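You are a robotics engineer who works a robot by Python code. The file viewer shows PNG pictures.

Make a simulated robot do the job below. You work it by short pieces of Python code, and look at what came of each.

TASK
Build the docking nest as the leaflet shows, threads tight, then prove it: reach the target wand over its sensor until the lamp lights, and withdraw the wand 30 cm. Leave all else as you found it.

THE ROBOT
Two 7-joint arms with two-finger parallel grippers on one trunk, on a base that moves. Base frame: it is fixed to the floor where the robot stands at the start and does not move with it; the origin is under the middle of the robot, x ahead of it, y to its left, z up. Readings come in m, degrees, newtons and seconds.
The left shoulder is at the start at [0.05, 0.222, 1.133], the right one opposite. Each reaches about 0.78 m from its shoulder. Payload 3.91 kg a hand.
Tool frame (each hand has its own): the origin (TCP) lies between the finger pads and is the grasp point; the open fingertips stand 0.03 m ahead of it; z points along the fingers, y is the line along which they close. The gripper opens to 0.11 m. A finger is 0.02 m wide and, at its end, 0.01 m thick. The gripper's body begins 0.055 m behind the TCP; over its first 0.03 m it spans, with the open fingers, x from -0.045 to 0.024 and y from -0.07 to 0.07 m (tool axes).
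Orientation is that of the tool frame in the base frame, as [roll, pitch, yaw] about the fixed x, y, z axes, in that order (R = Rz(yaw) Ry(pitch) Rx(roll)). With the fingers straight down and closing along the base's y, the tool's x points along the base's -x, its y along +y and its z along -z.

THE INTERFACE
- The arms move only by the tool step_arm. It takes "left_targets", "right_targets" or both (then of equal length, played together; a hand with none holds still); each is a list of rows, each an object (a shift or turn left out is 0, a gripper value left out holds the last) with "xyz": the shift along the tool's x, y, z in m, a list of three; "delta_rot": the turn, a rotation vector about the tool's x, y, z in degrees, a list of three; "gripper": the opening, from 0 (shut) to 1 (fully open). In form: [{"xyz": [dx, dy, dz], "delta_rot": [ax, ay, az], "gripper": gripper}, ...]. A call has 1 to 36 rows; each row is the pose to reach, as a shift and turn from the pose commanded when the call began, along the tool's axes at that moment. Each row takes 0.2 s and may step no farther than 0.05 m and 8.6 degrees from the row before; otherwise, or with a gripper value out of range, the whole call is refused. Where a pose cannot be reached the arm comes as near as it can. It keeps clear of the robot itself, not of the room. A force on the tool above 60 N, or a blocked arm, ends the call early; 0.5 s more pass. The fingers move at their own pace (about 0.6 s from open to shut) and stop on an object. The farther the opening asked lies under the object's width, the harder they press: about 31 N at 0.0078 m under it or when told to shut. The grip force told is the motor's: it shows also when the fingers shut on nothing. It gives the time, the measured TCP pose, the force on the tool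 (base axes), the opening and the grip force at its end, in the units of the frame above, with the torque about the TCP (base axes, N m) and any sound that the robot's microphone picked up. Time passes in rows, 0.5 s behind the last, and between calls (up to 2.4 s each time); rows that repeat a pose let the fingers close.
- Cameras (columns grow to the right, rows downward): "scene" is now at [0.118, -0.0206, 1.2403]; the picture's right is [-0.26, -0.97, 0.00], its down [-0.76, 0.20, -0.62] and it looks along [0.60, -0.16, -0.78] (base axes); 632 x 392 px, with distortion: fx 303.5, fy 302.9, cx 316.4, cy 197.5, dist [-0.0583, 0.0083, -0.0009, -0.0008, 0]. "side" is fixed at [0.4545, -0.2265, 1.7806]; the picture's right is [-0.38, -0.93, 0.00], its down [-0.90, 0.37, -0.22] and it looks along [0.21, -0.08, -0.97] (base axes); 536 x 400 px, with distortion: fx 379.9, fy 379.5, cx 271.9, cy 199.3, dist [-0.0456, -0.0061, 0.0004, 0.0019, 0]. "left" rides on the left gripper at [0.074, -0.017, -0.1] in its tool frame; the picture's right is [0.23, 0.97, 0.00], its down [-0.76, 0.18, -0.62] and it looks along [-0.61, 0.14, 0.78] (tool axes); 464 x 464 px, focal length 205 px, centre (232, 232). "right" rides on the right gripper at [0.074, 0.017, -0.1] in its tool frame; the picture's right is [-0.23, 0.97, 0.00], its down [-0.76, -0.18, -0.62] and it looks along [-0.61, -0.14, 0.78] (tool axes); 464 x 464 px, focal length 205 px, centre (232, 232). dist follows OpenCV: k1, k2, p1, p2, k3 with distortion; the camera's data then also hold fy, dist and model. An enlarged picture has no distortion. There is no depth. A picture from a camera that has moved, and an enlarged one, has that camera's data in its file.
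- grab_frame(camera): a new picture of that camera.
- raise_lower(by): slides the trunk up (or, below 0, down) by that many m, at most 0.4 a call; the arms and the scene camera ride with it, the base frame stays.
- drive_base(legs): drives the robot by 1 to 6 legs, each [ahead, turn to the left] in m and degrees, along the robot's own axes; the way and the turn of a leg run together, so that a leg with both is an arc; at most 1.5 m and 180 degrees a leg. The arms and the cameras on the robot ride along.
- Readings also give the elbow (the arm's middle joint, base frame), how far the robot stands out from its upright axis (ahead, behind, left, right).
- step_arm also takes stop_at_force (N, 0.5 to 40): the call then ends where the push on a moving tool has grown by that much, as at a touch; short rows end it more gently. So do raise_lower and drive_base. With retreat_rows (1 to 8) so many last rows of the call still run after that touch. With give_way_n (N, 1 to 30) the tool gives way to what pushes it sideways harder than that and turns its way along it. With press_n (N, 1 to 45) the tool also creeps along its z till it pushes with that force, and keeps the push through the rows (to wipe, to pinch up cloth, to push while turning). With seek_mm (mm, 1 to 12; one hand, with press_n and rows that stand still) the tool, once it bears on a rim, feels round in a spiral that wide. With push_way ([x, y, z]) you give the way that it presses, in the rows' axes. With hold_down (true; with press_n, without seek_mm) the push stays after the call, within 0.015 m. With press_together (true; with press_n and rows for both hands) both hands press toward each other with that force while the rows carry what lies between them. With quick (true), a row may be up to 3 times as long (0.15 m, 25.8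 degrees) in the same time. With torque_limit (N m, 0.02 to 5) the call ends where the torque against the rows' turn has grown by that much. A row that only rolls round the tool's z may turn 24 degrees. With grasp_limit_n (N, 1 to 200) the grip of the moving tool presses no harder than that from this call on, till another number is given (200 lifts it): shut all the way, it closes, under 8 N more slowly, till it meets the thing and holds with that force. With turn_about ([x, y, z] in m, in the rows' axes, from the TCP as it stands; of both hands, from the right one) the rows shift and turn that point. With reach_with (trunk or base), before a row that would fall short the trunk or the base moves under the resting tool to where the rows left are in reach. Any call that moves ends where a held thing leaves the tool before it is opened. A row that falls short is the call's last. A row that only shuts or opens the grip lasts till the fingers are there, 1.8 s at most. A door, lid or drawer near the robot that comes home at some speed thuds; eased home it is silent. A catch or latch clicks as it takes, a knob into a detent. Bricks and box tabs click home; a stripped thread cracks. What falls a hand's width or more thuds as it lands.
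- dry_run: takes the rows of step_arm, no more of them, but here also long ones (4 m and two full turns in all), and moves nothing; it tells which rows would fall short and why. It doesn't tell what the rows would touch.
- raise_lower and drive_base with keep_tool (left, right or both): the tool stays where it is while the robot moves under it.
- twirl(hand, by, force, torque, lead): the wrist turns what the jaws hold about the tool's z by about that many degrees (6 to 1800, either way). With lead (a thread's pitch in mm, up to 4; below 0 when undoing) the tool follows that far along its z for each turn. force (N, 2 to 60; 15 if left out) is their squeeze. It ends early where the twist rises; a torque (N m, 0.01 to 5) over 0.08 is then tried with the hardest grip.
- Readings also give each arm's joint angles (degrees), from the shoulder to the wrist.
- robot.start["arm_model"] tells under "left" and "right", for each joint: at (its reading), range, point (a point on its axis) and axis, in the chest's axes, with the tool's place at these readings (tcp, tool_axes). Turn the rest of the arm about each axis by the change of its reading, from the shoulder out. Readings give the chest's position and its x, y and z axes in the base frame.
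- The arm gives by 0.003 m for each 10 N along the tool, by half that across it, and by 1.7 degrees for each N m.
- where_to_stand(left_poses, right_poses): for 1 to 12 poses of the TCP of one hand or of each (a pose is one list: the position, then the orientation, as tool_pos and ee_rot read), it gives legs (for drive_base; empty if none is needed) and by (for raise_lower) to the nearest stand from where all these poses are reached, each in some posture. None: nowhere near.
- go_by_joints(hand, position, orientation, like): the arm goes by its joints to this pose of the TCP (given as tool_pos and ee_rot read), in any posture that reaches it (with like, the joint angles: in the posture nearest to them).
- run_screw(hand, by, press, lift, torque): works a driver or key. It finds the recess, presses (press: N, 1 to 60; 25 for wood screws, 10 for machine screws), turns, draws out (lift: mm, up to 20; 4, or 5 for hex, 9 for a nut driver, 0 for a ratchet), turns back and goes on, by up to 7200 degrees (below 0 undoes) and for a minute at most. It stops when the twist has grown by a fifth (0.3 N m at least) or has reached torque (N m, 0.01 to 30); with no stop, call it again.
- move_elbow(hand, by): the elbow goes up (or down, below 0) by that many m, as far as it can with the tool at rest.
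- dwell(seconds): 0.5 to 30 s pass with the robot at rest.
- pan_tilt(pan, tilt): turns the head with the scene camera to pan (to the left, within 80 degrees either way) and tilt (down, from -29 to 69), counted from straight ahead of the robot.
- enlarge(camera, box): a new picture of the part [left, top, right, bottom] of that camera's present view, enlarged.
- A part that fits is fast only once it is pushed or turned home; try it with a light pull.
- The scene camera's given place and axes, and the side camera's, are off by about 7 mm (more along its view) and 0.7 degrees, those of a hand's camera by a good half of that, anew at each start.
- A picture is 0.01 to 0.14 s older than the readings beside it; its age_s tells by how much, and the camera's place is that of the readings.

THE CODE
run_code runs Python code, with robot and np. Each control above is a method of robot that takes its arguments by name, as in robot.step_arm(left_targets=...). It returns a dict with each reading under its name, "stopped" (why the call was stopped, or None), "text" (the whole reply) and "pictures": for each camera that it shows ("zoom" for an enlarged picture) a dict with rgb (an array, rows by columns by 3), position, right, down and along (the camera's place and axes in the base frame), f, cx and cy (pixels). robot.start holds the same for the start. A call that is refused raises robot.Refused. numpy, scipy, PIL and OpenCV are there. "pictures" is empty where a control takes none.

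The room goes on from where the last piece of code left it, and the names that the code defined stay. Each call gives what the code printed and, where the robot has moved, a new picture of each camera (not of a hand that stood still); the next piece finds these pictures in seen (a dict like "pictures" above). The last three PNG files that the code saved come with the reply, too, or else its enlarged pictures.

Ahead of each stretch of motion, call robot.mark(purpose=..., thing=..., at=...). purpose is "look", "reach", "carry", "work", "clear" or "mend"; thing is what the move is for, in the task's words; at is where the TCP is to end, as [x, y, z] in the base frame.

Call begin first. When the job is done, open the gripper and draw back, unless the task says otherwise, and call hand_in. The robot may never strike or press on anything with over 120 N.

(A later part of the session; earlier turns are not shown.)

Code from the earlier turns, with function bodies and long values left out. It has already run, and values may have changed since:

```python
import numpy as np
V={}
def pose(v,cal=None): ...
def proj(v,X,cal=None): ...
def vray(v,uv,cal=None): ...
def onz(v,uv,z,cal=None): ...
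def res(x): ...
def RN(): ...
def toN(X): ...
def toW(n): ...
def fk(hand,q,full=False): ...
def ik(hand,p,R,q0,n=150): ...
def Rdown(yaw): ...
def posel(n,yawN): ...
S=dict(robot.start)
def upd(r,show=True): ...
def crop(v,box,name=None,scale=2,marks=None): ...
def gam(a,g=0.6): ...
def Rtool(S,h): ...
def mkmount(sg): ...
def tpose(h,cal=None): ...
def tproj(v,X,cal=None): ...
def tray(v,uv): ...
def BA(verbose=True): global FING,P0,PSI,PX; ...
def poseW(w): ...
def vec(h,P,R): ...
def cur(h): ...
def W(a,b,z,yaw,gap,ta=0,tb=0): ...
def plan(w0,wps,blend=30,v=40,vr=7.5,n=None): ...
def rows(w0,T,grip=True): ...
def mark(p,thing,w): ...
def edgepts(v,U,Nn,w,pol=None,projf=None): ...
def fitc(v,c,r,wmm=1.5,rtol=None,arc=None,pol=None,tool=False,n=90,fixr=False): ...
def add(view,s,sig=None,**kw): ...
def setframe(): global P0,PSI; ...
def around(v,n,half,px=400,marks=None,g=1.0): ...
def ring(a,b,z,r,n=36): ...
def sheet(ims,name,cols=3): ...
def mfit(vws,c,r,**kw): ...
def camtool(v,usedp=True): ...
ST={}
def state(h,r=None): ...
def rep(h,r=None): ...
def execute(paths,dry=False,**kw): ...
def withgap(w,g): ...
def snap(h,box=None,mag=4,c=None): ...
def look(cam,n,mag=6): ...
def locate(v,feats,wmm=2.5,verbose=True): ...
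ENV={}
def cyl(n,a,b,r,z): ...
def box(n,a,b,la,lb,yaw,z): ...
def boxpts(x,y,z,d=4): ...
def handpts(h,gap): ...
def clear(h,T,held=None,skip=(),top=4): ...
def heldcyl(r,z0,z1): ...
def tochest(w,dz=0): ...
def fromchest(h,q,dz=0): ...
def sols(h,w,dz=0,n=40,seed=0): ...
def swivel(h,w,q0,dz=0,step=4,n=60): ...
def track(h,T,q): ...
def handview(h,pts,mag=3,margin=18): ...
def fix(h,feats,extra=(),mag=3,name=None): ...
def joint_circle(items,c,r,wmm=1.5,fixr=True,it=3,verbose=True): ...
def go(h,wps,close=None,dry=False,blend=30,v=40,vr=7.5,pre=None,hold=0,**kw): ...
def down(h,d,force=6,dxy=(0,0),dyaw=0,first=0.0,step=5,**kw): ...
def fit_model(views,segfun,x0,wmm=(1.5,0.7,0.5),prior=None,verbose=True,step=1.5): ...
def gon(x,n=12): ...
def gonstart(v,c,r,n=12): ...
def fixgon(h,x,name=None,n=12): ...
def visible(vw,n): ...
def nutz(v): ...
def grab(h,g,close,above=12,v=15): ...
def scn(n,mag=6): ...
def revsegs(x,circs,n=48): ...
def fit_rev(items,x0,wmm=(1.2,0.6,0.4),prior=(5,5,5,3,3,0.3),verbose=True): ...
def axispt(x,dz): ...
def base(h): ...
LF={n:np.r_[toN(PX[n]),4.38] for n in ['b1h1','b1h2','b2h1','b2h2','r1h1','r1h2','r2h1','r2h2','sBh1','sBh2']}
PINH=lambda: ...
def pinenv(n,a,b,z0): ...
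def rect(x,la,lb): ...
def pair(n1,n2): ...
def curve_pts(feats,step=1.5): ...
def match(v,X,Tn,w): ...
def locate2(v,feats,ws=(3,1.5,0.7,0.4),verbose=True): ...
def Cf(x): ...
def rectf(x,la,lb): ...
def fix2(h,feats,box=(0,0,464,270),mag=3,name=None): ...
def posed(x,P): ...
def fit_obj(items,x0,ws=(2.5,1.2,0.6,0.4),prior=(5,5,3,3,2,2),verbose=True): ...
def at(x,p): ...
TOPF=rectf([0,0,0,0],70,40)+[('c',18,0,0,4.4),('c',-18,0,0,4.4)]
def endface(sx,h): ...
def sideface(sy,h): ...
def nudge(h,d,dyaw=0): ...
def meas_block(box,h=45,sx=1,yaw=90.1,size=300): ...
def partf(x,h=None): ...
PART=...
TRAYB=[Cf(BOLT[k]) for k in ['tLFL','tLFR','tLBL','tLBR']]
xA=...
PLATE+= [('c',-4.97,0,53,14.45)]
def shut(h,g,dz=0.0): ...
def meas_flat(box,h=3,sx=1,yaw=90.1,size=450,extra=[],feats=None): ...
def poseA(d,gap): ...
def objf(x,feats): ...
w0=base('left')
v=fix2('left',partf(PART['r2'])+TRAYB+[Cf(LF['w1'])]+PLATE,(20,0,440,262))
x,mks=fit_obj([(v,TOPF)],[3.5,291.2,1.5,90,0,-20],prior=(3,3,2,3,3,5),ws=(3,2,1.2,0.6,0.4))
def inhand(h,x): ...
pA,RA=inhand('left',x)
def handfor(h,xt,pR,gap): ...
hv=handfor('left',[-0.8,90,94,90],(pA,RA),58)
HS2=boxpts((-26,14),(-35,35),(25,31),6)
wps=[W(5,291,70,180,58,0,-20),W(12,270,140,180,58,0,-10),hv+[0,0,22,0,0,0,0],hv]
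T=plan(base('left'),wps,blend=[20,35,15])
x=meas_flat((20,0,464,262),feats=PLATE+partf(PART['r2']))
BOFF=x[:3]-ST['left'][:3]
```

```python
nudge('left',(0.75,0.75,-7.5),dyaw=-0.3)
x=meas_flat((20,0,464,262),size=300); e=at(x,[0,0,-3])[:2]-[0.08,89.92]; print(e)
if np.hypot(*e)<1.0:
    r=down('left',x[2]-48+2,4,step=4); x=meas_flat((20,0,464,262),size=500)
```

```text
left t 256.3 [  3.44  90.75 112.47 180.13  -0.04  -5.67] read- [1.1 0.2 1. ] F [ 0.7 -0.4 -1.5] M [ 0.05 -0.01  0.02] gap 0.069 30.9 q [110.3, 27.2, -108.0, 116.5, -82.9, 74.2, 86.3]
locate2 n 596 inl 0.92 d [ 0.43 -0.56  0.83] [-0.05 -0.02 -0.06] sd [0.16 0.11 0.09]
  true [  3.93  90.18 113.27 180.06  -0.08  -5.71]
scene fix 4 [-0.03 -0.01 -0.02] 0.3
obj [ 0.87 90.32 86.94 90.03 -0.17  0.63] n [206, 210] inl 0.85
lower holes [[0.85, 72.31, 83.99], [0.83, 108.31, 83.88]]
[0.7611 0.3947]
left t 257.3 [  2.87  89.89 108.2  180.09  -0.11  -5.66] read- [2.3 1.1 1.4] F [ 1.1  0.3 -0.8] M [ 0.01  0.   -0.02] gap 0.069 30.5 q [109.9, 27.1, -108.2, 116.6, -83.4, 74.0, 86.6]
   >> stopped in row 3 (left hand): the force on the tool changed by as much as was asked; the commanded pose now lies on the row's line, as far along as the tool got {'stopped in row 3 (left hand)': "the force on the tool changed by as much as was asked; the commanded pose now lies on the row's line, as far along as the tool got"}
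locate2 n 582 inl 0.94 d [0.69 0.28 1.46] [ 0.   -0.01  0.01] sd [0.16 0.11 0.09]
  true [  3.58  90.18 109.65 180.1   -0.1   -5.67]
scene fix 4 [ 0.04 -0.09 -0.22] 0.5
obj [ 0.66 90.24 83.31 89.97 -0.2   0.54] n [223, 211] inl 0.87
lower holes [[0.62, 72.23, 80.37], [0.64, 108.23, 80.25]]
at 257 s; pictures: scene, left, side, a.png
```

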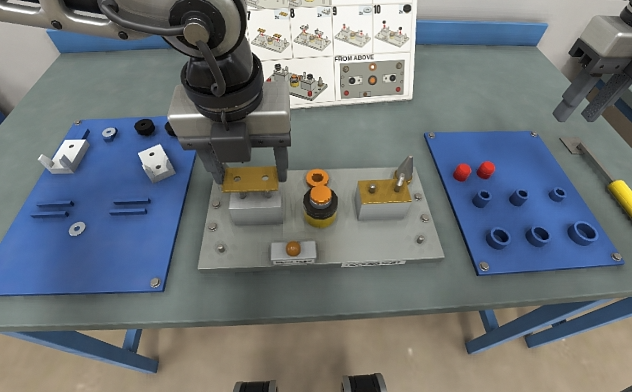

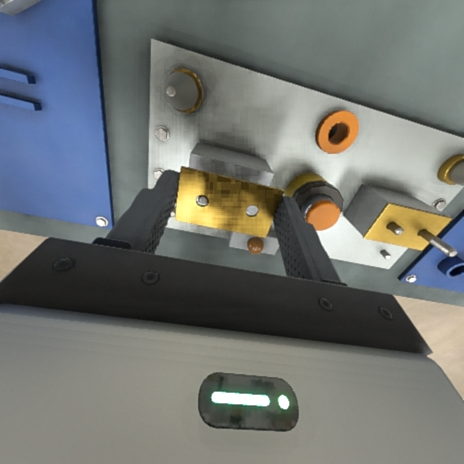

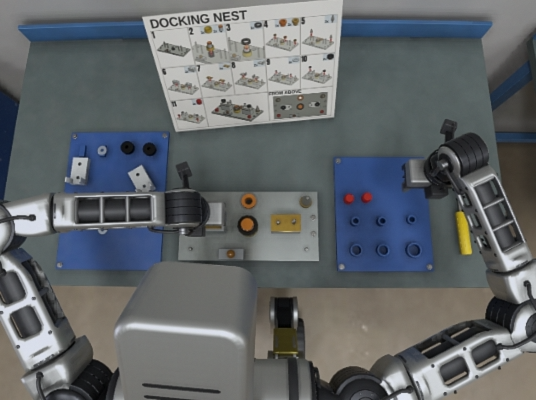

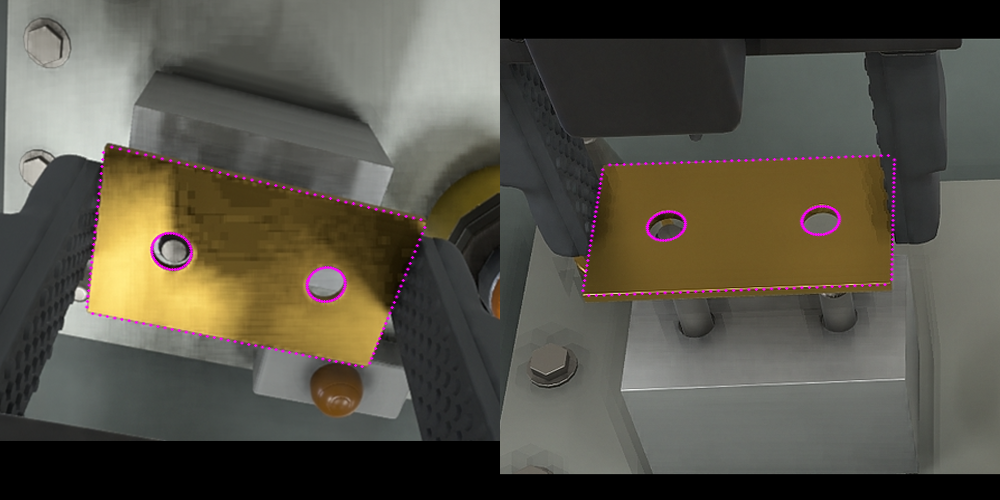

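```python
r=down('left',x[2]-48+2,7,dxy=(-0.55,-0.3),first=0.5,step=4); x=meas_flat((20,0,464,262),size=500)
```

```text
left t 260.4 [  3.33  90.49  75.77 180.08  -0.03  -5.49] read- [-0.1 -0.7  0.9] F [-0.9 -1.9  0.8] M [-0.03  0.04  0.  ] gap 0.069 30.6 q [106.2, 26.3, -110.9, 116.4, -88.2, 71.3, 88.1]
   >> stopped in row 11 (left hand): the force on the tool changed by as much as was asked; the commanded pose now lies on the row's line, as far along as the tool got {'stopped in row 11 (left hand)': "the force on the tool changed by as much as was asked; the commanded pose now lies on the row's line, as far along as the tool got"}
locate2 n 482 inl 0.89 d [-0.03 -0.44  1.36] [-0.   -0.06 -0.04] sd [0.15 0.1  0.08]
  true [  3.4   90.14  77.06 180.03  -0.01  -5.55]
scene fix 4 [ 0.02  0.03 -0.13] 0.5
obj [ 0.54 90.24 50.45 89.91 -0.24  0.9 ] n [182, 195] inl 0.89
lower holes [[0.46, 72.23, 47.52], [0.52, 108.22, 47.37]]
at 260 s; pictures: scene, left, side, a.png
```

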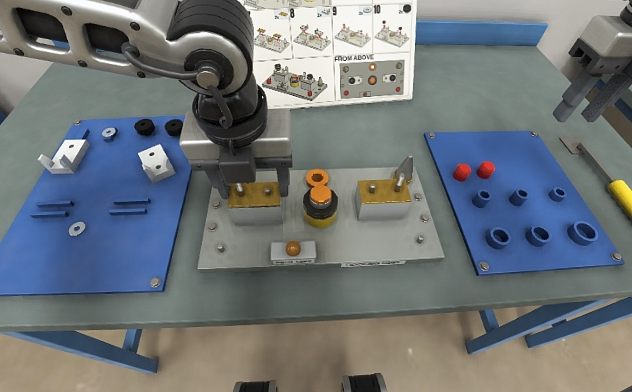

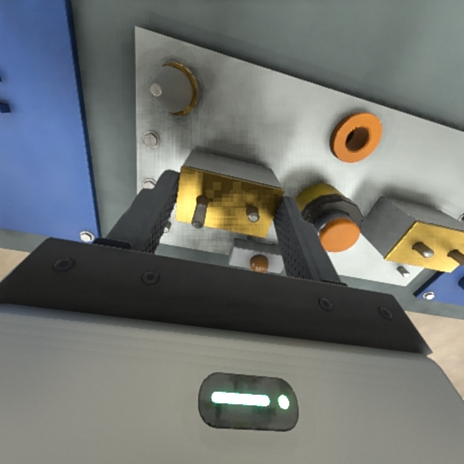

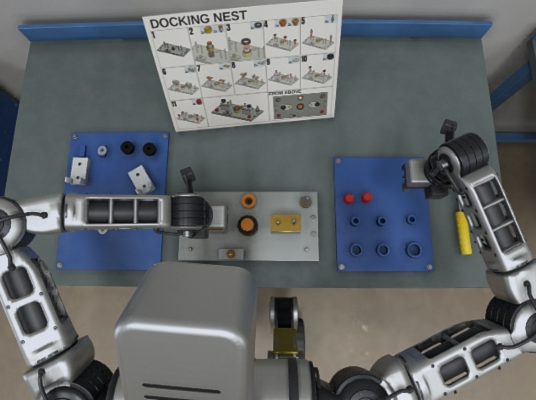

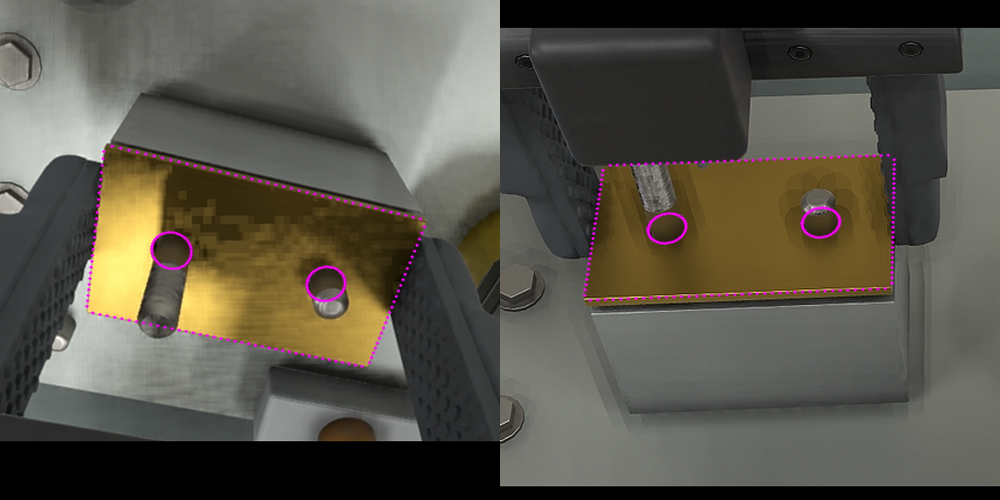

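```python
box('stackL',0,90,40,70,0,48)
w=ST['left']; R1=PART['r1']; R2=PART['r2']
wps=[W(w[0],w[1],145,180,80,0,-5),W(70,270,140,180,60),W(R1[0]+1,R1[1],115,178.8,54),W(R1[0]+1,R1[1],55,178.8,54)]
clear('left',plan(withgap(w,80),wps,blend=[25,60,30]),skip=('stackL',),top=5)
mark('reach','horned rest',W(R1[0],R1[1],27,0,0))
r=go('left',wps,pre=80,blend=[25,60,30])
v=fix2('left',partf(R1)+partf(R2)+TRAYB+[Cf(LF['w2']),Cf(LF['w1'])],(120,0,464,262))
V['sc']=scn([0,90,48]); x,mks=fit_obj([(V['sc'],TOPF)],[0,90,48,90],prior=(0.3,0.3,3,1,1,1))
sheet([around(v,R1[:3],55,450,curve_pts(partf(R1))[0],0.8),around(V['sc'],[0,90,48],55,450,mks[0])],'a.png',2)
```

```text
clear: [(('finger', 'dowL'), 17.9), (('finger', 'studL'), 18.1), (('finger', 'r1h'), 18.8), (('finger', 'r1'), 20.5), (('finger', 'nut'), 23.8)]
left t 264.2 [138.79 439.46  53.74 179.07  -0.15  -0.38] read- [ 0.6 -0.7  0.4] F [ 0.4 -0.4  0.6] M [-0.04  0.01 -0.01] gap 0.0538 0.1 q [99.0, 56.8, -112.3, 72.1, -80.5, 77.2, 12.4]
locate2 n 473 inl 0.97 d [0.12 0.44 0.06] [-0.03 -0.04  0.03] sd [0.13 0.12 0.1 ]
  true [139.01 439.84  53.74 179.09  -0.17  -0.43]
scene fix 4 [ 0.02 -0.09 -0.07] 0.4
obj [ 0.12 89.99 48.1  89.93  0.12  0.47] n [196] inl 0.95
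at 264 s; pictures: scene, left, side, a.png
```

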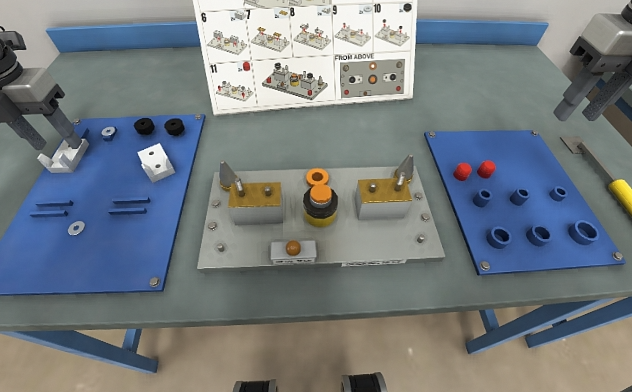

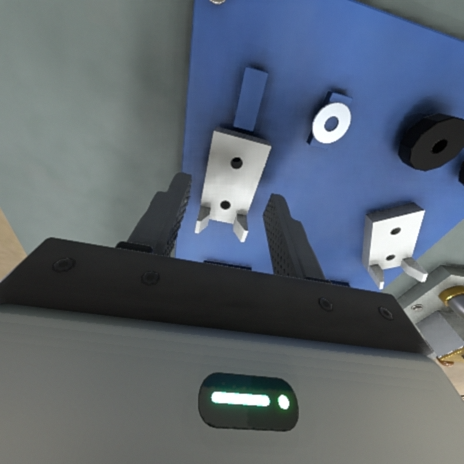

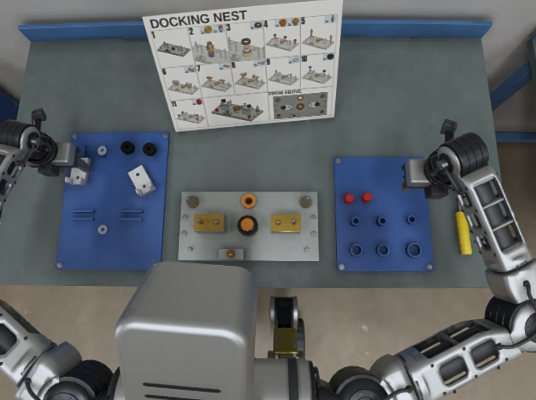

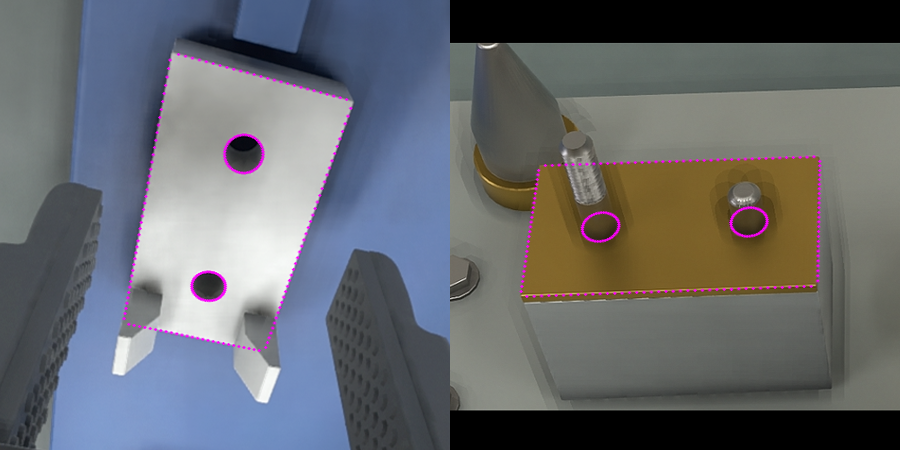

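```python
V['left6']=v
r=grab('left',W(R1[0],R1[1],27.5,178.8,52),28,above=16)
assert 0.036<S['left_finger_gap']<0.042
ENV.pop('r1'); ENV.pop('r1h'); HR=boxpts((-35,35),(-20,20),(0,36),6)
wps=[W(ST['left'][0],ST['left'][1],115,176,28),W(55,160,150,125,28),W(-0.8,-89,148,90,28),W(-0.8,-89,125,90,28)]
T=plan(base('left'),wps,blend=[35,60,15]); clear('left',np.array([withgap(x_,39) for x_ in T[1:]]),HR,skip=('trayL','table'),top=6)
mark('carry','horned rest',W(0,-90,83,0,0))
r=go('left',wps,blend=[35,60,15])
def meas_rest(box,sx,size=450):
    v=fix2('left',PLATE,box); c0=ST['left'][:3]+BOFF; V['sc']=scn(c0-[0,0,12],mag=5)
    x,mks=fit_obj([(V['h'],TOPF+endface(-1,14)),(V['sc'],TOPF+sideface(1,14)+endface(sx,14))],[*c0,90.1]); print('lower holes',at(x,[[-18,0,-14],[18,0,-14]]).round(2).tolist())
    sheet([around(V[k],c0-[0,0,10],60,size,m,1) for k,m in zip(['h','sc'],mks)],'a.png',2); return x
BOFF=np.array([0,0,-21.5]); x=meas_rest((120,0,420,262),1); BOFF=x[:3]-ST['left'][:3]
```

```text
left t 265.8 [136.99 438.84  27.29 179.14  -0.13  -0.26] read- [2.6 1.3 0.5] F [-0.2 -0.5  0.3] M [ 0.   -0.01  0.02] gap 0.0389 30.6 q [98.4, 55.8, -116.2, 71.7, -79.0, 73.0, 12.3]
   >> None {'left_mean force': [0.11, 0.2, -0.36], 'right_mean force': [0.21, 0.2, 0.35]}
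clear: [(('held', 'studR'), 8.0), (('finger', 'studR'), 21.8), (('held', 'dowR'), 28.0), (('held', 'studL'), 32.5), (('held', 'ped1'), 33.1), (('finger', 'dowR'), 37.6)]
left t 270.0 [  3.42 -88.39 124.46  90.34  -0.25  -0.03] read- [ 0.2 -1.6  0.3] F [-0.5 -0.4 -0.2] M [-0.01 -0.   -0.03] gap 0.039 31.1 q [105.1, -6.6, -99.3, 82.3, -73.6, 81.3, -3.3]
locate2 n 438 inl 0.88 d [-0.5  -0.95 -0.05] [-0.04 -0.04 -0.05] sd [0.18 0.21 0.1 ]
  true [  3.08 -89.37 124.37  90.29  -0.27  -0.08]
scene fix 4 [-0.   -0.13 -0.07] 0.4
obj [  3.16 -90.45 102.65  89.75   0.2   -0.1 ] n [247, 216] inl 0.86
lower holes [[3.11, -108.4, 88.58], [3.26, -72.4, 88.71]]
at 270 s; pictures: scene, left, side, a.png
```

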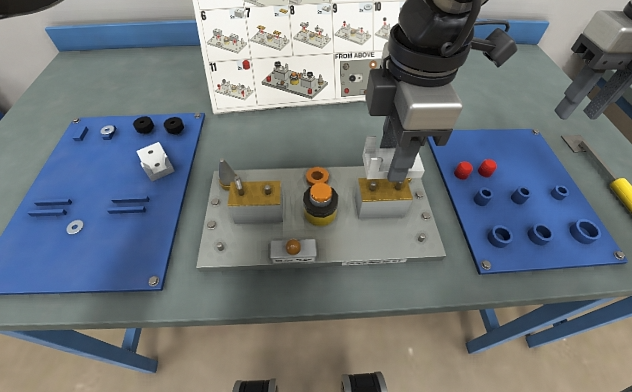

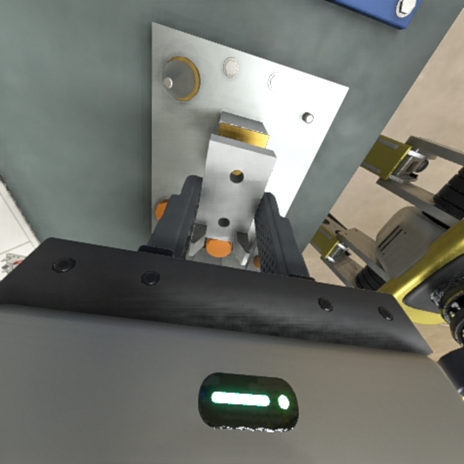

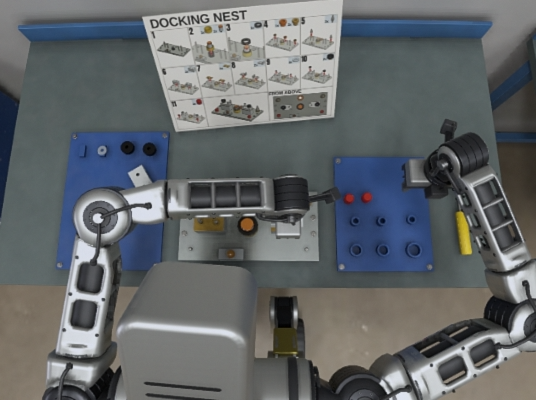

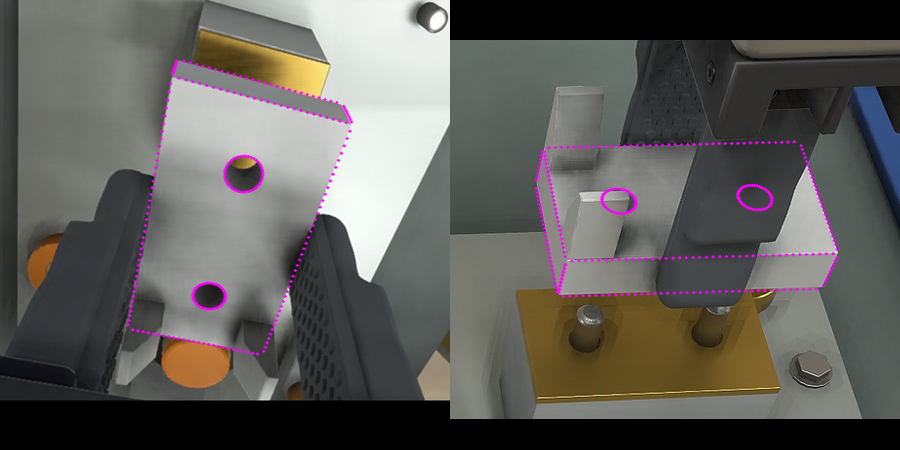

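```python
nudge('left',(-3.1,0.5,-4.5))
x=meas_rest((120,0,420,262),1,300); e=at(x,[0,0,-14])[:2]-[0.08,-89.9]; print(e)
if np.hypot(*e)<1.1:
    r=down('left',x[2]-62+4,8,dxy=(-e*0.7 if np.hypot(*e)>0.5 else (0,0)),step=4); x=meas_rest((100,0,420,262),1,400)
```

```text
left t 270.6 [  1.57 -89.95 120.21  90.34  -0.03  -0.11] read- [-0.4  1.1  0.5] F [ 0.2  0.3 -0.3] M [-0.02  0.01 -0.01] gap 0.039 30.6 q [104.8, -6.5, -99.7, 83.0, -73.9, 80.8, -2.7]
locate2 n 442 inl 0.94 d [-0.97  0.59  0.02] [-0.08  0.05  0.01] sd [0.17 0.2  0.1 ]
  true [  0.57 -89.52 120.12  90.34  -0.13  -0.1 ]
scene fix 4 [-0.01 -0.04 -0.09] 0.3
obj [  0.67 -90.41  98.16  89.79   0.41  -0.16] n [247, 210] inl 0.86
lower holes [[0.65, -108.31, 84.03], [0.78, -72.31, 84.29]]
[ 0.6333 -0.4085]
left t 273.3 [  0.21 -88.27  82.66  90.36  -0.42   0.02] read- [-0.3 -1.3  0.7] F [0.5 0.1 7.2] M [-0.06  0.15 -0.01] gap 0.039 30.8 q [101.2, -6.8, -102.7, 83.7, -77.0, 77.2, -1.8]
locate2 n 332 inl 0.89 d [-0.64 -0.06  1.78] [-0.05 -0.01 -0.01] sd [0.19 0.18 0.13]
  true [ -0.38 -88.4   84.39  90.35  -0.46  -0.01]
scene fix 4 [ 0.1  -0.04 -0.25] 0.5
obj [ -0.34 -89.43  62.31  89.91  -0.07  -0.32] n [244, 230] inl 0.88
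lower holes [[-0.29, -107.45, 48.33], [-0.24, -71.45, 48.29]]
at 273 s; pictures: scene, left, side, a.png
```

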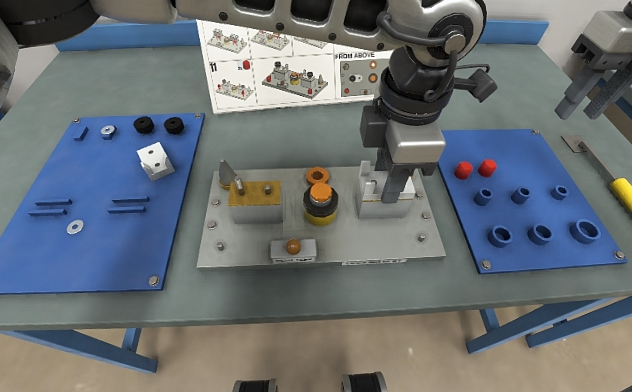

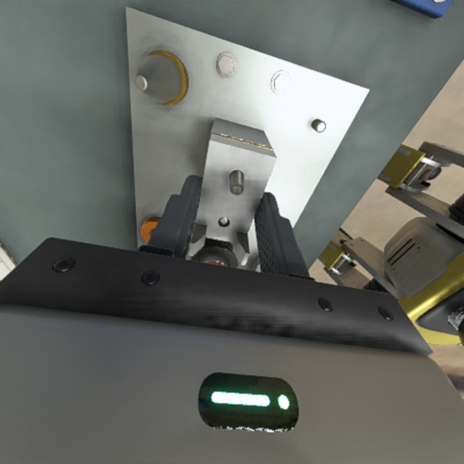

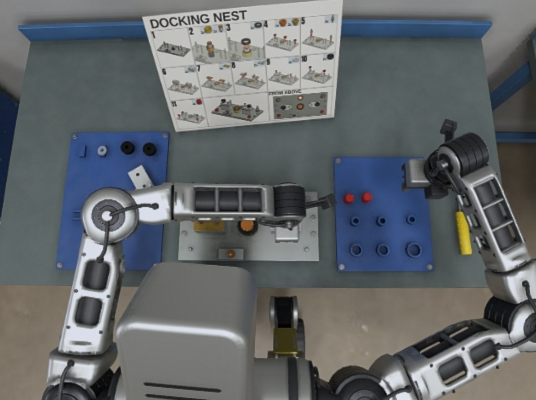

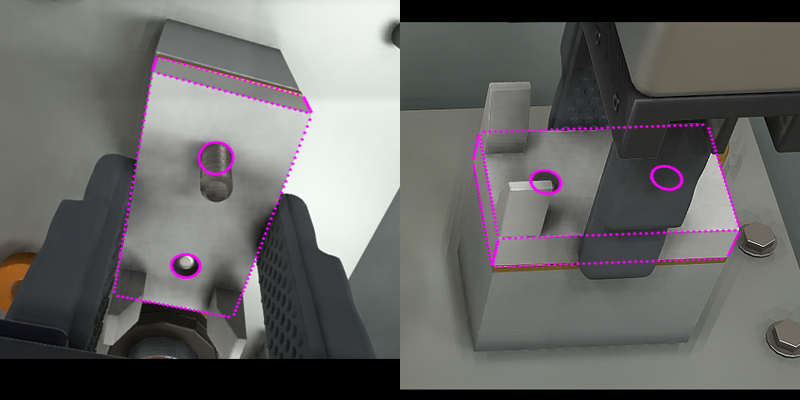

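```python
box('stackR',0,-90,40,70,0,62); box('hornR',0,-60,40,11,0,87)
w=ST['left']
wps=[W(w[0],w[1],150,90,52),W(55,110,150,62,54),W(R2[0]+2,R2[1],115,32,54),W(R2[0]+2,R2[1],57,32,54)]
clear('left',plan(withgap(w,52),wps,blend=[25,60,30]),skip=('stackR',),top=6); clear('left',W(R2[0],R2[1],27.5,32,52),skip=('trayL','table'))
mark('reach','horned rest',W(R2[0],R2[1],27,0,0))
r=go('left',wps,pre=52,blend=[25,60,30])
RAILS=rectf([34.9,294.7,1,90],55.8,5.7)+rectf([14.9,294.7,1,90],55.8,5.7)
v=fix2('left',partf(R2)+TRAYB+[Cf(LF['w2'])]+PLATE,(100,0,464,262))
sheet([around(v,R2[:3],55,450,curve_pts(partf(R2))[0],0.8)],'a.png',1)
```

```text
clear: [(('finger', 'hornR'), 12.2), (('finger', 'r2h'), 18.9), (('finger', 'r2'), 22.1), (('finger', 'dowR'), 22.7), (('finger', 'studR'), 23.4), (('finger', 'trayL'), 35.0)]
clear: [(('finger', 'r2'), 7.0), (('finger', 'r2h'), 15.6), (('finger', 'k2'), 33.3), (('finger', 'railA2'), 45.4)]
left t 277.5 [113.27 275.19  54.56  32.22   0.07   0.1 ] read- [1.4 1.  1.1] F [ 0.3  0.7 -0.7] M [0.   0.02 0.02] gap 0.0533 0.1 q [95.9, 47.9, -104.1, 92.3, -86.4, 80.3, -104.2]
locate2 n 285 inl 0.93 d [ 0.65 -0.21  0.81] [0.07 0.01 0.04] sd [0.15 0.17 0.2 ]
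  true [113.82 275.13  55.4   32.26   0.13   0.13]
at 278 s; pictures: scene, left, side, a.png
```

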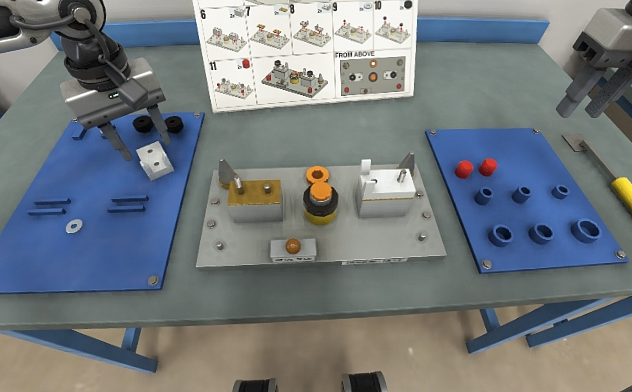

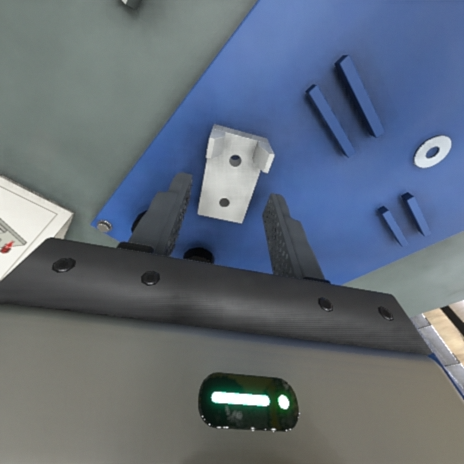

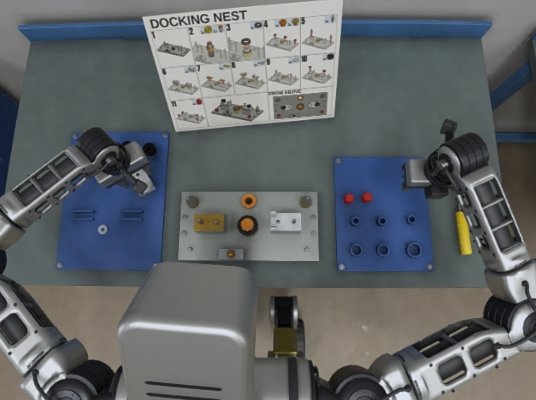

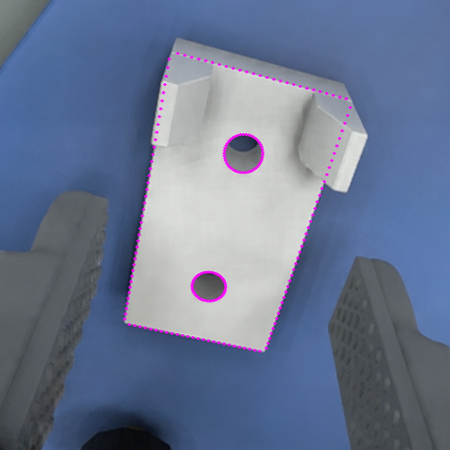

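```python
r=grab('left',W(R2[0],R2[1],27.7,32,52),28,above=16)
assert 0.036<S['left_finger_gap']<0.042
ENV.pop('r2'); ENV.pop('r2h')
wps=[W(ST['left'][0],ST['left'][1],135,38,28),W(-2,90,150,90,28),W(-2,90,125,90,28)]
T=plan(base('left'),wps,blend=[45,15]); clear('left',np.array([withgap(x_,39) for x_ in T[1:]]),HR,skip=('trayL','table'),top=6)
mark('carry','horned rest',W(0,90,83,0,0))
r=go('left',wps,blend=[45,15])
BOFF=np.array([0,0,-21.5]); x=meas_rest((100,0,420,262),-1); BOFF=x[:3]-ST['left'][:3]
```

```text
left t 279.3 [114.01 274.74  27.64  32.38  -0.    -0.05] read- [ 1.4 -0.6  0.1] F [0.2 0.8 0. ] M [ 0.03 -0.01  0.02] gap 0.0384 30.9 q [92.8, 47.4, -105.0, 91.6, -88.7, 76.9, -103.9]
   >> None {'left_mean force': [0.25, -0.13, -0.16], 'right_mean force': [-0.03, -0.06, 0.11]}
clear: [(('held', 'studL'), 8.0), (('finger', 'studL'), 20.7), (('held', 'dowL'), 28.0), (('held', 'k2'), 34.9), (('finger', 'dowL'), 37.3), (('held', 'stackL'), 41.0)]
left t 282.1 [ -4.    87.6  123.6   90.25  -0.24  -0.26] read- [ 1.8 -0.4  0.5] F [-0.4  1.1 -0.3] M [-0.01 -0.04 -0.01] gap 0.0384 30.9 q [106.6, 27.7, -100.9, 113.6, -78.0, 81.4, -6.2]
locate2 n 267 inl 0.89 d [ 0.81 -0.31  0.73] [ 0.03 -0.01  0.01] sd [0.17 0.15 0.13]
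  true [ -3.21  87.34 124.36  90.27  -0.21  -0.26]
scene fix 4 [-0.05 -0.11 -0.09] 1.5
obj [ -3.09  86.58 102.65  89.93  -0.41  -0.26] n [240, 235] inl 0.89
lower holes [[-3.05, 68.48, 88.78], [-3.0, 104.48, 88.53]]
at 282 s; pictures: scene, left, side, a.png
```

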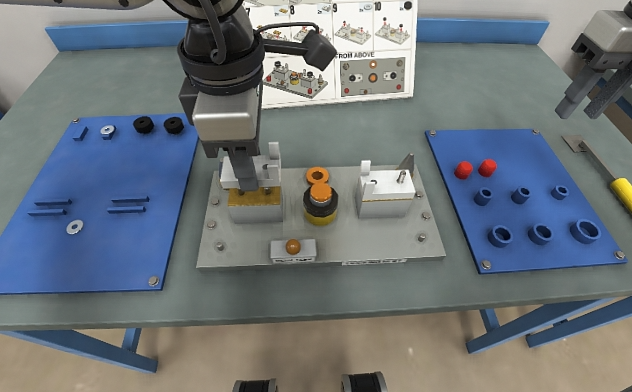

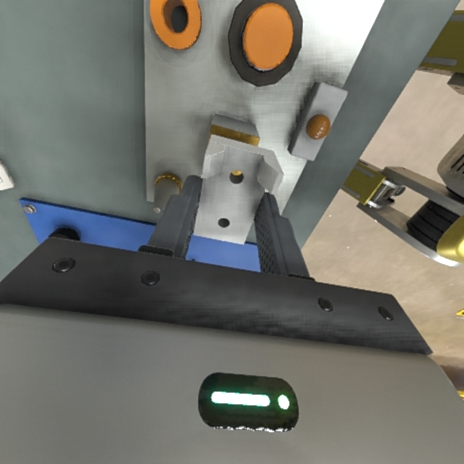

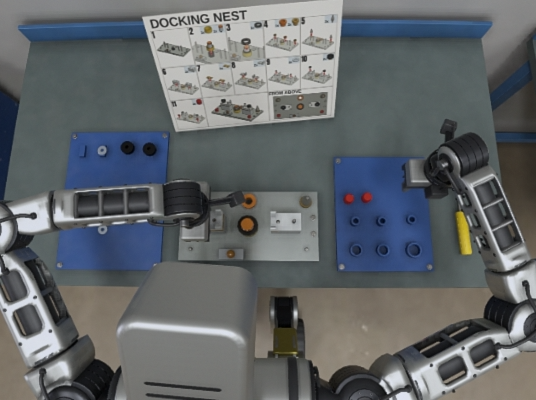

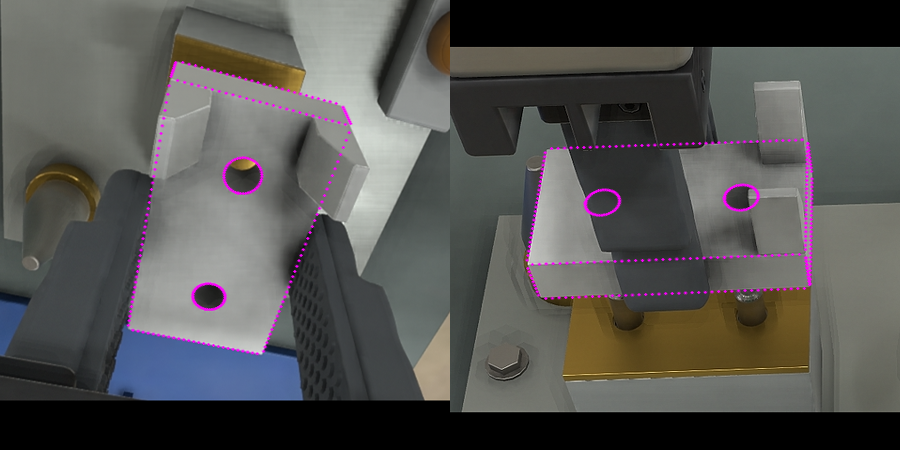

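```python
def grab(h,g,close,above=12,v=15):
    r=go(h,[g+[0,0,above,0,0,0,0],g],close=close,v=v,blend=5); ST[h][:3]=0.75*g[:3]+0.25*ST[h][:3]; return r
nudge('left',(3.1,3.45,-4.5))
x=meas_rest((100,0,420,262),-1,300); e=at(x,[0,0,-14])[:2]-[0.08,89.92]; print(e)
if np.hypot(*e)<1.1:
    r=down('left',x[2]-62+4,8,dxy=(-e*0.7 if np.hypot(*e)>0.5 else (0,0)),step=4); x=meas_rest((60,0,420,262),-1,400)
```

```text
left t 282.8 [ -0.22  90.55 119.64  90.23  -0.22  -0.25] read- [ 0.6  0.9 -0. ] F [ 0.4 -0.5 -0.7] M [0. 0. 0.] gap 0.0384 30.9 q [106.0, 28.3, -101.4, 113.3, -78.7, 81.1, -7.1]
locate2 n 229 inl 0.8 d [0.34 0.2  0.65] [-0.01 -0.06  0.11] sd [0.19 0.17 0.15]
  true [  0.08  90.75 120.3   90.33  -0.2   -0.31]
scene fix 4 [ 0.02 -0.05 -0.16] 0.4
obj [ 0.23 90.25 98.21 90.07 -0.21 -0.04] n [240, 228] inl 0.86
lower holes [[0.26, 72.2, 84.28], [0.22, 108.2, 84.15]]
[0.1576 0.28  ]
left t 284.0 [  0.9   90.43 115.25  90.24  -0.14  -0.21] read- [1.8 0.8 1.5] F [-2.3  0.3  1.7] M [0.07 0.06 0.01] gap 0.0384 31.0 q [105.5, 28.2, -101.5, 113.0, -79.1, 81.0, -7.2]
   >> stopped in row 4 (left hand): the force on the tool changed by as much as was asked; the commanded pose now lies on the row's line, as far along as the tool got {'stopped in row 4 (left hand)': "the force on the tool changed by as much as was asked; the commanded pose now lies on the row's line, as far along as the tool got"}
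locate2 n 225 inl 0.76 d [0.15 0.58 1.05] [-0.04  0.04  0.03] sd [0.18 0.16 0.16]
  true [  0.98  90.93 116.25  90.27  -0.18  -0.19]
scene fix 4 [ 0.02 -0.13 -0.04] 0.4
obj [ 1.12 90.32 94.5  89.98 -0.48  0.04] n [240, 226] inl 0.87
lower holes [[1.1, 72.2, 80.65], [1.11, 108.2, 80.34]]
at 284 s; pictures: scene, left, side, a.png
```

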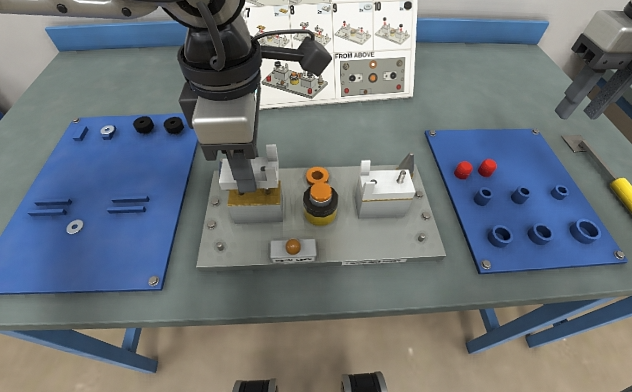

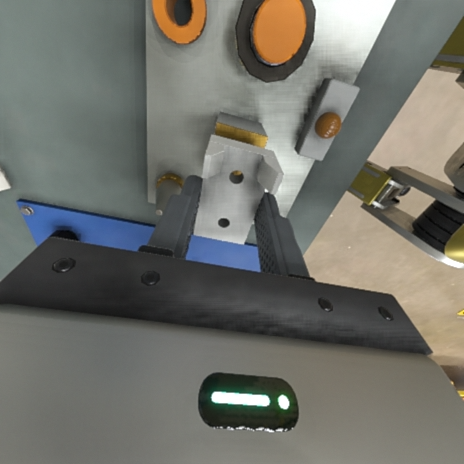

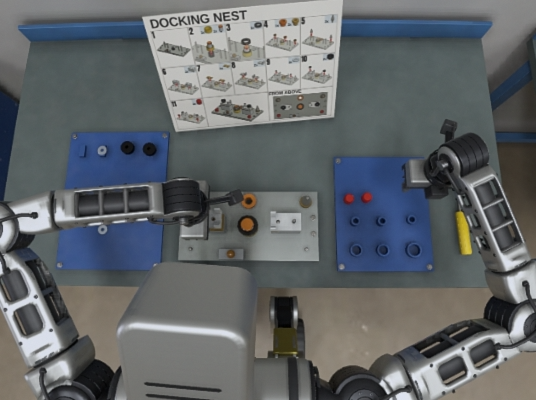

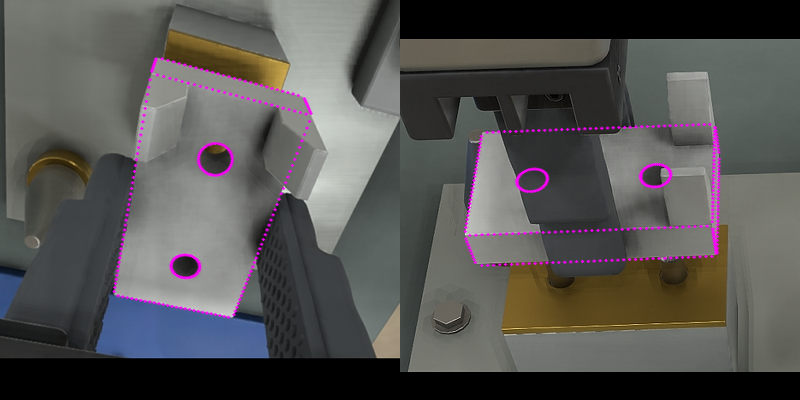

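```python
r=down('left',x[2]-62+4,9,dxy=(-1.2,-0.3),first=0.0,step=4); x=meas_rest((60,0,420,262),-1,400)
```

```text
left t 285.4 [ -0.04  92.21 114.53  90.38  -0.24  -0.15] read- [ 1.2 -1.3 -0.2] F [-2.7 -0.9  0.1] M [0.01 0.12 0.05] gap 0.0384 31.0 q [105.3, 28.3, -101.5, 113.2, -79.2, 80.9, -7.1]
   >> stopped in row 4 (left hand): the force on the tool changed by as much as was asked; the commanded pose now lies on the row's line, as far along as the tool got {'stopped in row 4 (left hand)': "the force on the tool changed by as much as was asked; the commanded pose now lies on the row's line, as far along as the tool got"}
locate2 n 222 inl 0.8 d [ 0.44 -1.17  0.68] [ 0.01  0.03 -0.02] sd [0.17 0.16 0.14]
  true [  0.38  91.03 115.21  90.36  -0.25  -0.11]
scene fix 4 [-0.02 -0.19 -0.16] 1.7
obj [ 0.48 90.3  93.53 90.05 -0.49  0.11] n [240, 226] inl 0.86
lower holes [[0.47, 72.18, 79.69], [0.44, 108.18, 79.38]]
at 285 s; pictures: scene, side, a.png
```

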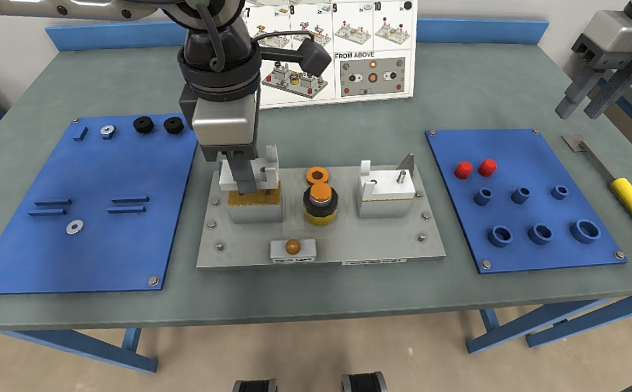

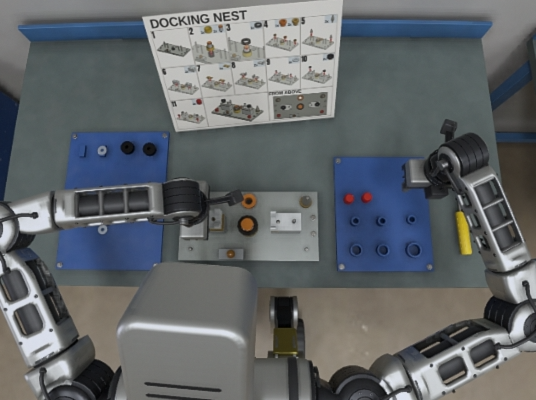

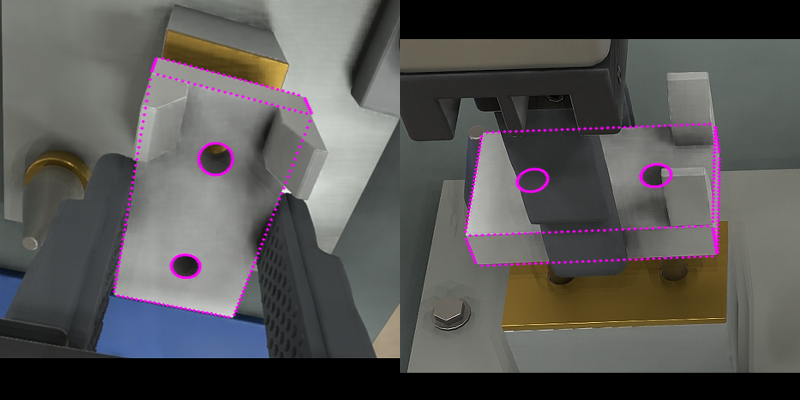

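```python
mark('mend','horned rest',W(0,90,83,0,0))
nudge('left',(-0.8,-0.3,0.2))
x=meas_rest((60,0,420,262),-1,300); e=at(x,[0,0,-14])[:2]-[0.08,89.92]; print(e)
mark('carry','horned rest',W(0,90,83,0,0))
r=down('left',x[2]-62+4,10,step=4); x=meas_rest((60,0,420,262),-1,400)
```

```text
left t 285.8 [ -0.35  91.91 115.24  90.2   -0.12  -0.31] read- [-0.2 -0.9 -0.1] F [0.2 0.1 0.5] M [-0.02 -0.03  0.  ] gap 0.0384 31.1 q [105.3, 28.4, -101.5, 113.6, -79.5, 80.9, -6.7]
locate2 n 217 inl 0.84 d [ 0.33 -0.86 -0.12] [0.01 0.03 0.07] sd [0.16 0.16 0.13]
  true [ -0.17  91.02 115.13  90.27  -0.13  -0.28]
scene fix 4 [ 0.02 -0.06 -0.08] 0.4
obj [-0.04 90.46 93.2  89.97 -0.24 -0.19] n [242, 212] inl 0.9
lower holes [[0.0, 72.4, 79.27], [0.02, 108.4, 79.12]]
[-0.0687  0.4848]
left t 287.9 [-0.88 92.13 82.7  90.3  -0.09 -0.26] read- [ 0.5 -0.8  0.8] F [-0.2 -2.3  5.3] M [0.09 0.12 0.02] gap 0.0384 31.2 q [101.9, 27.9, -104.0, 113.7, -83.8, 78.2, -5.9]
locate2 n 189 inl 0.72 d [ 0.19 -1.55  1.59] [-0.01 -0.06  0.03] sd [0.16 0.13 0.13]
  true [-0.63 90.61 84.29 90.33 -0.07 -0.31]
scene fix 4 [ 0.05  0.02 -0.17] 0.4
obj [-0.46 90.15 62.17 90.03  0.06 -0.1 ] n [227, 232] inl 0.79
lower holes [[-0.43, 72.17, 48.15], [-0.45, 108.17, 48.19]]
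at 288 s; pictures: scene, left, side, a.png
```

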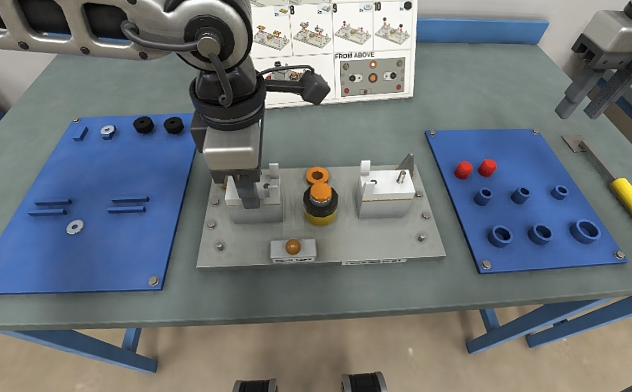

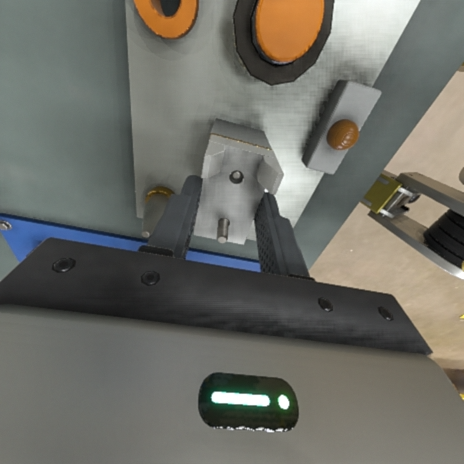

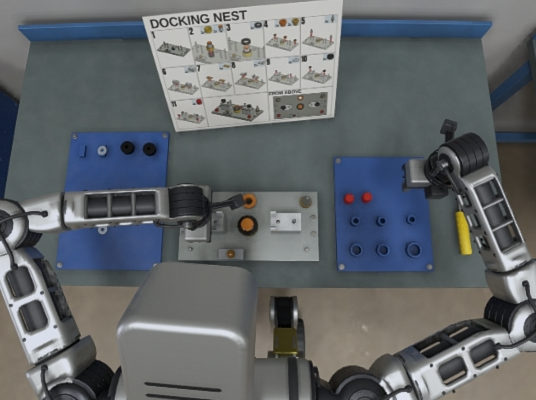

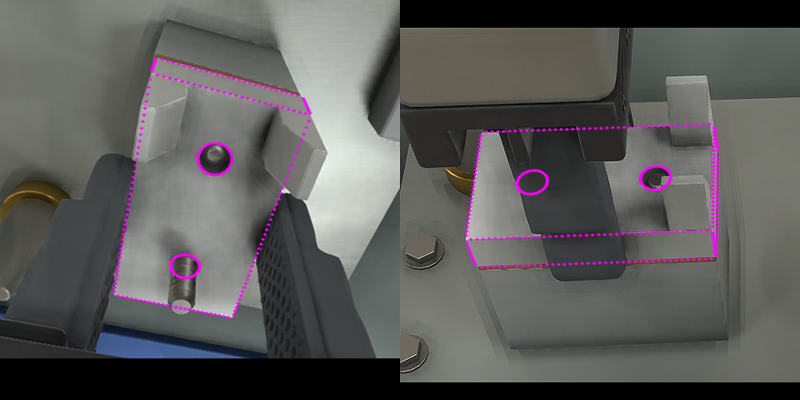

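```python
box('stackL',0,90,40,70,0,62); box('hornL',0,60,40,11,0,87)
W1=LF['w1']; print(W1,LF['w2'])
w=ST['left']
wps=[W(w[0],w[1],150,90,52),W(-5,250,135,150,40),W(W1[0],W1[1],95,180,36),W(W1[0],W1[1],38,180,36)]
clear('left',plan(withgap(w,52),wps,blend=[25,60,30]),skip=('stackL',),top=6); clear('left',W(W1[0],W1[1],23,180,36),skip=('trayL','table'))
mark('reach','washer',W(W1[0],W1[1],23,0,0))
r=go('left',wps,pre=52,blend=[25,60,30])
RAILS=rectf([34.9,294.7,1,90],55.8,5.7)+rectf([14.9,294.7,1,90],55.8,5.7)+rectf([34.9,419.7,1,90],55.8,5.7)+rectf([14.9,419.7,1,90],55.8,5.7)
v=fix2('left',[Cf(W1),('c',W1[0],W1[1],W1[2],4.4)]+RAILS+TRAYB+PLATE,(60,20,464,262))
f=fitc(v,W1[:3],11.9,wmm=0.8,rtol=0.3); print(f['c'],f['r'])
sheet([around(v,W1[:3],35,400,ring(*W1),0.8)],'a.png',1)
```

```text
[-10.6812 366.75    -5.7324  11.85  ] [194.7723 384.5433   3.286   12.    ]
clear: [(('finger', 'hornL'), 14.3), (('finger', 'railB1'), 14.5), (('finger', 'w1'), 14.7), (('finger', 'trayL'), 16.0), (('finger', 'railA1'), 21.2), (('finger', 'studL'), 22.4)]
clear: [(('finger', 'w1'), 5.9), (('finger', 'railB1'), 12.7), (('finger', 'railA1'), 19.0), (('finger', 'railB2'), 32.7)]
left t 292.8 [-13.11 366.97  34.17 180.08   0.12  -0.14] read- [ 1.8 -0.4  0.2] F [-0.3  0.1 -0.3] M [ 0.01  0.02 -0.01] gap 0.0356 0.1 q [101.9, 77.7, -114.8, 118.6, -94.2, 77.3, 40.9]
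locate2 n 486 inl 0.86 d [ 1.33 -0.15  1.16] [ 0.01 -0.05  0.01] sd [0.12 0.09 0.14]
  true [-11.71 366.85  35.28 180.09   0.15  -0.18]
[-10.6808 366.8063  -5.7324] 11.956602148269077
at 293 s; pictures: scene, left, side, a.png
```

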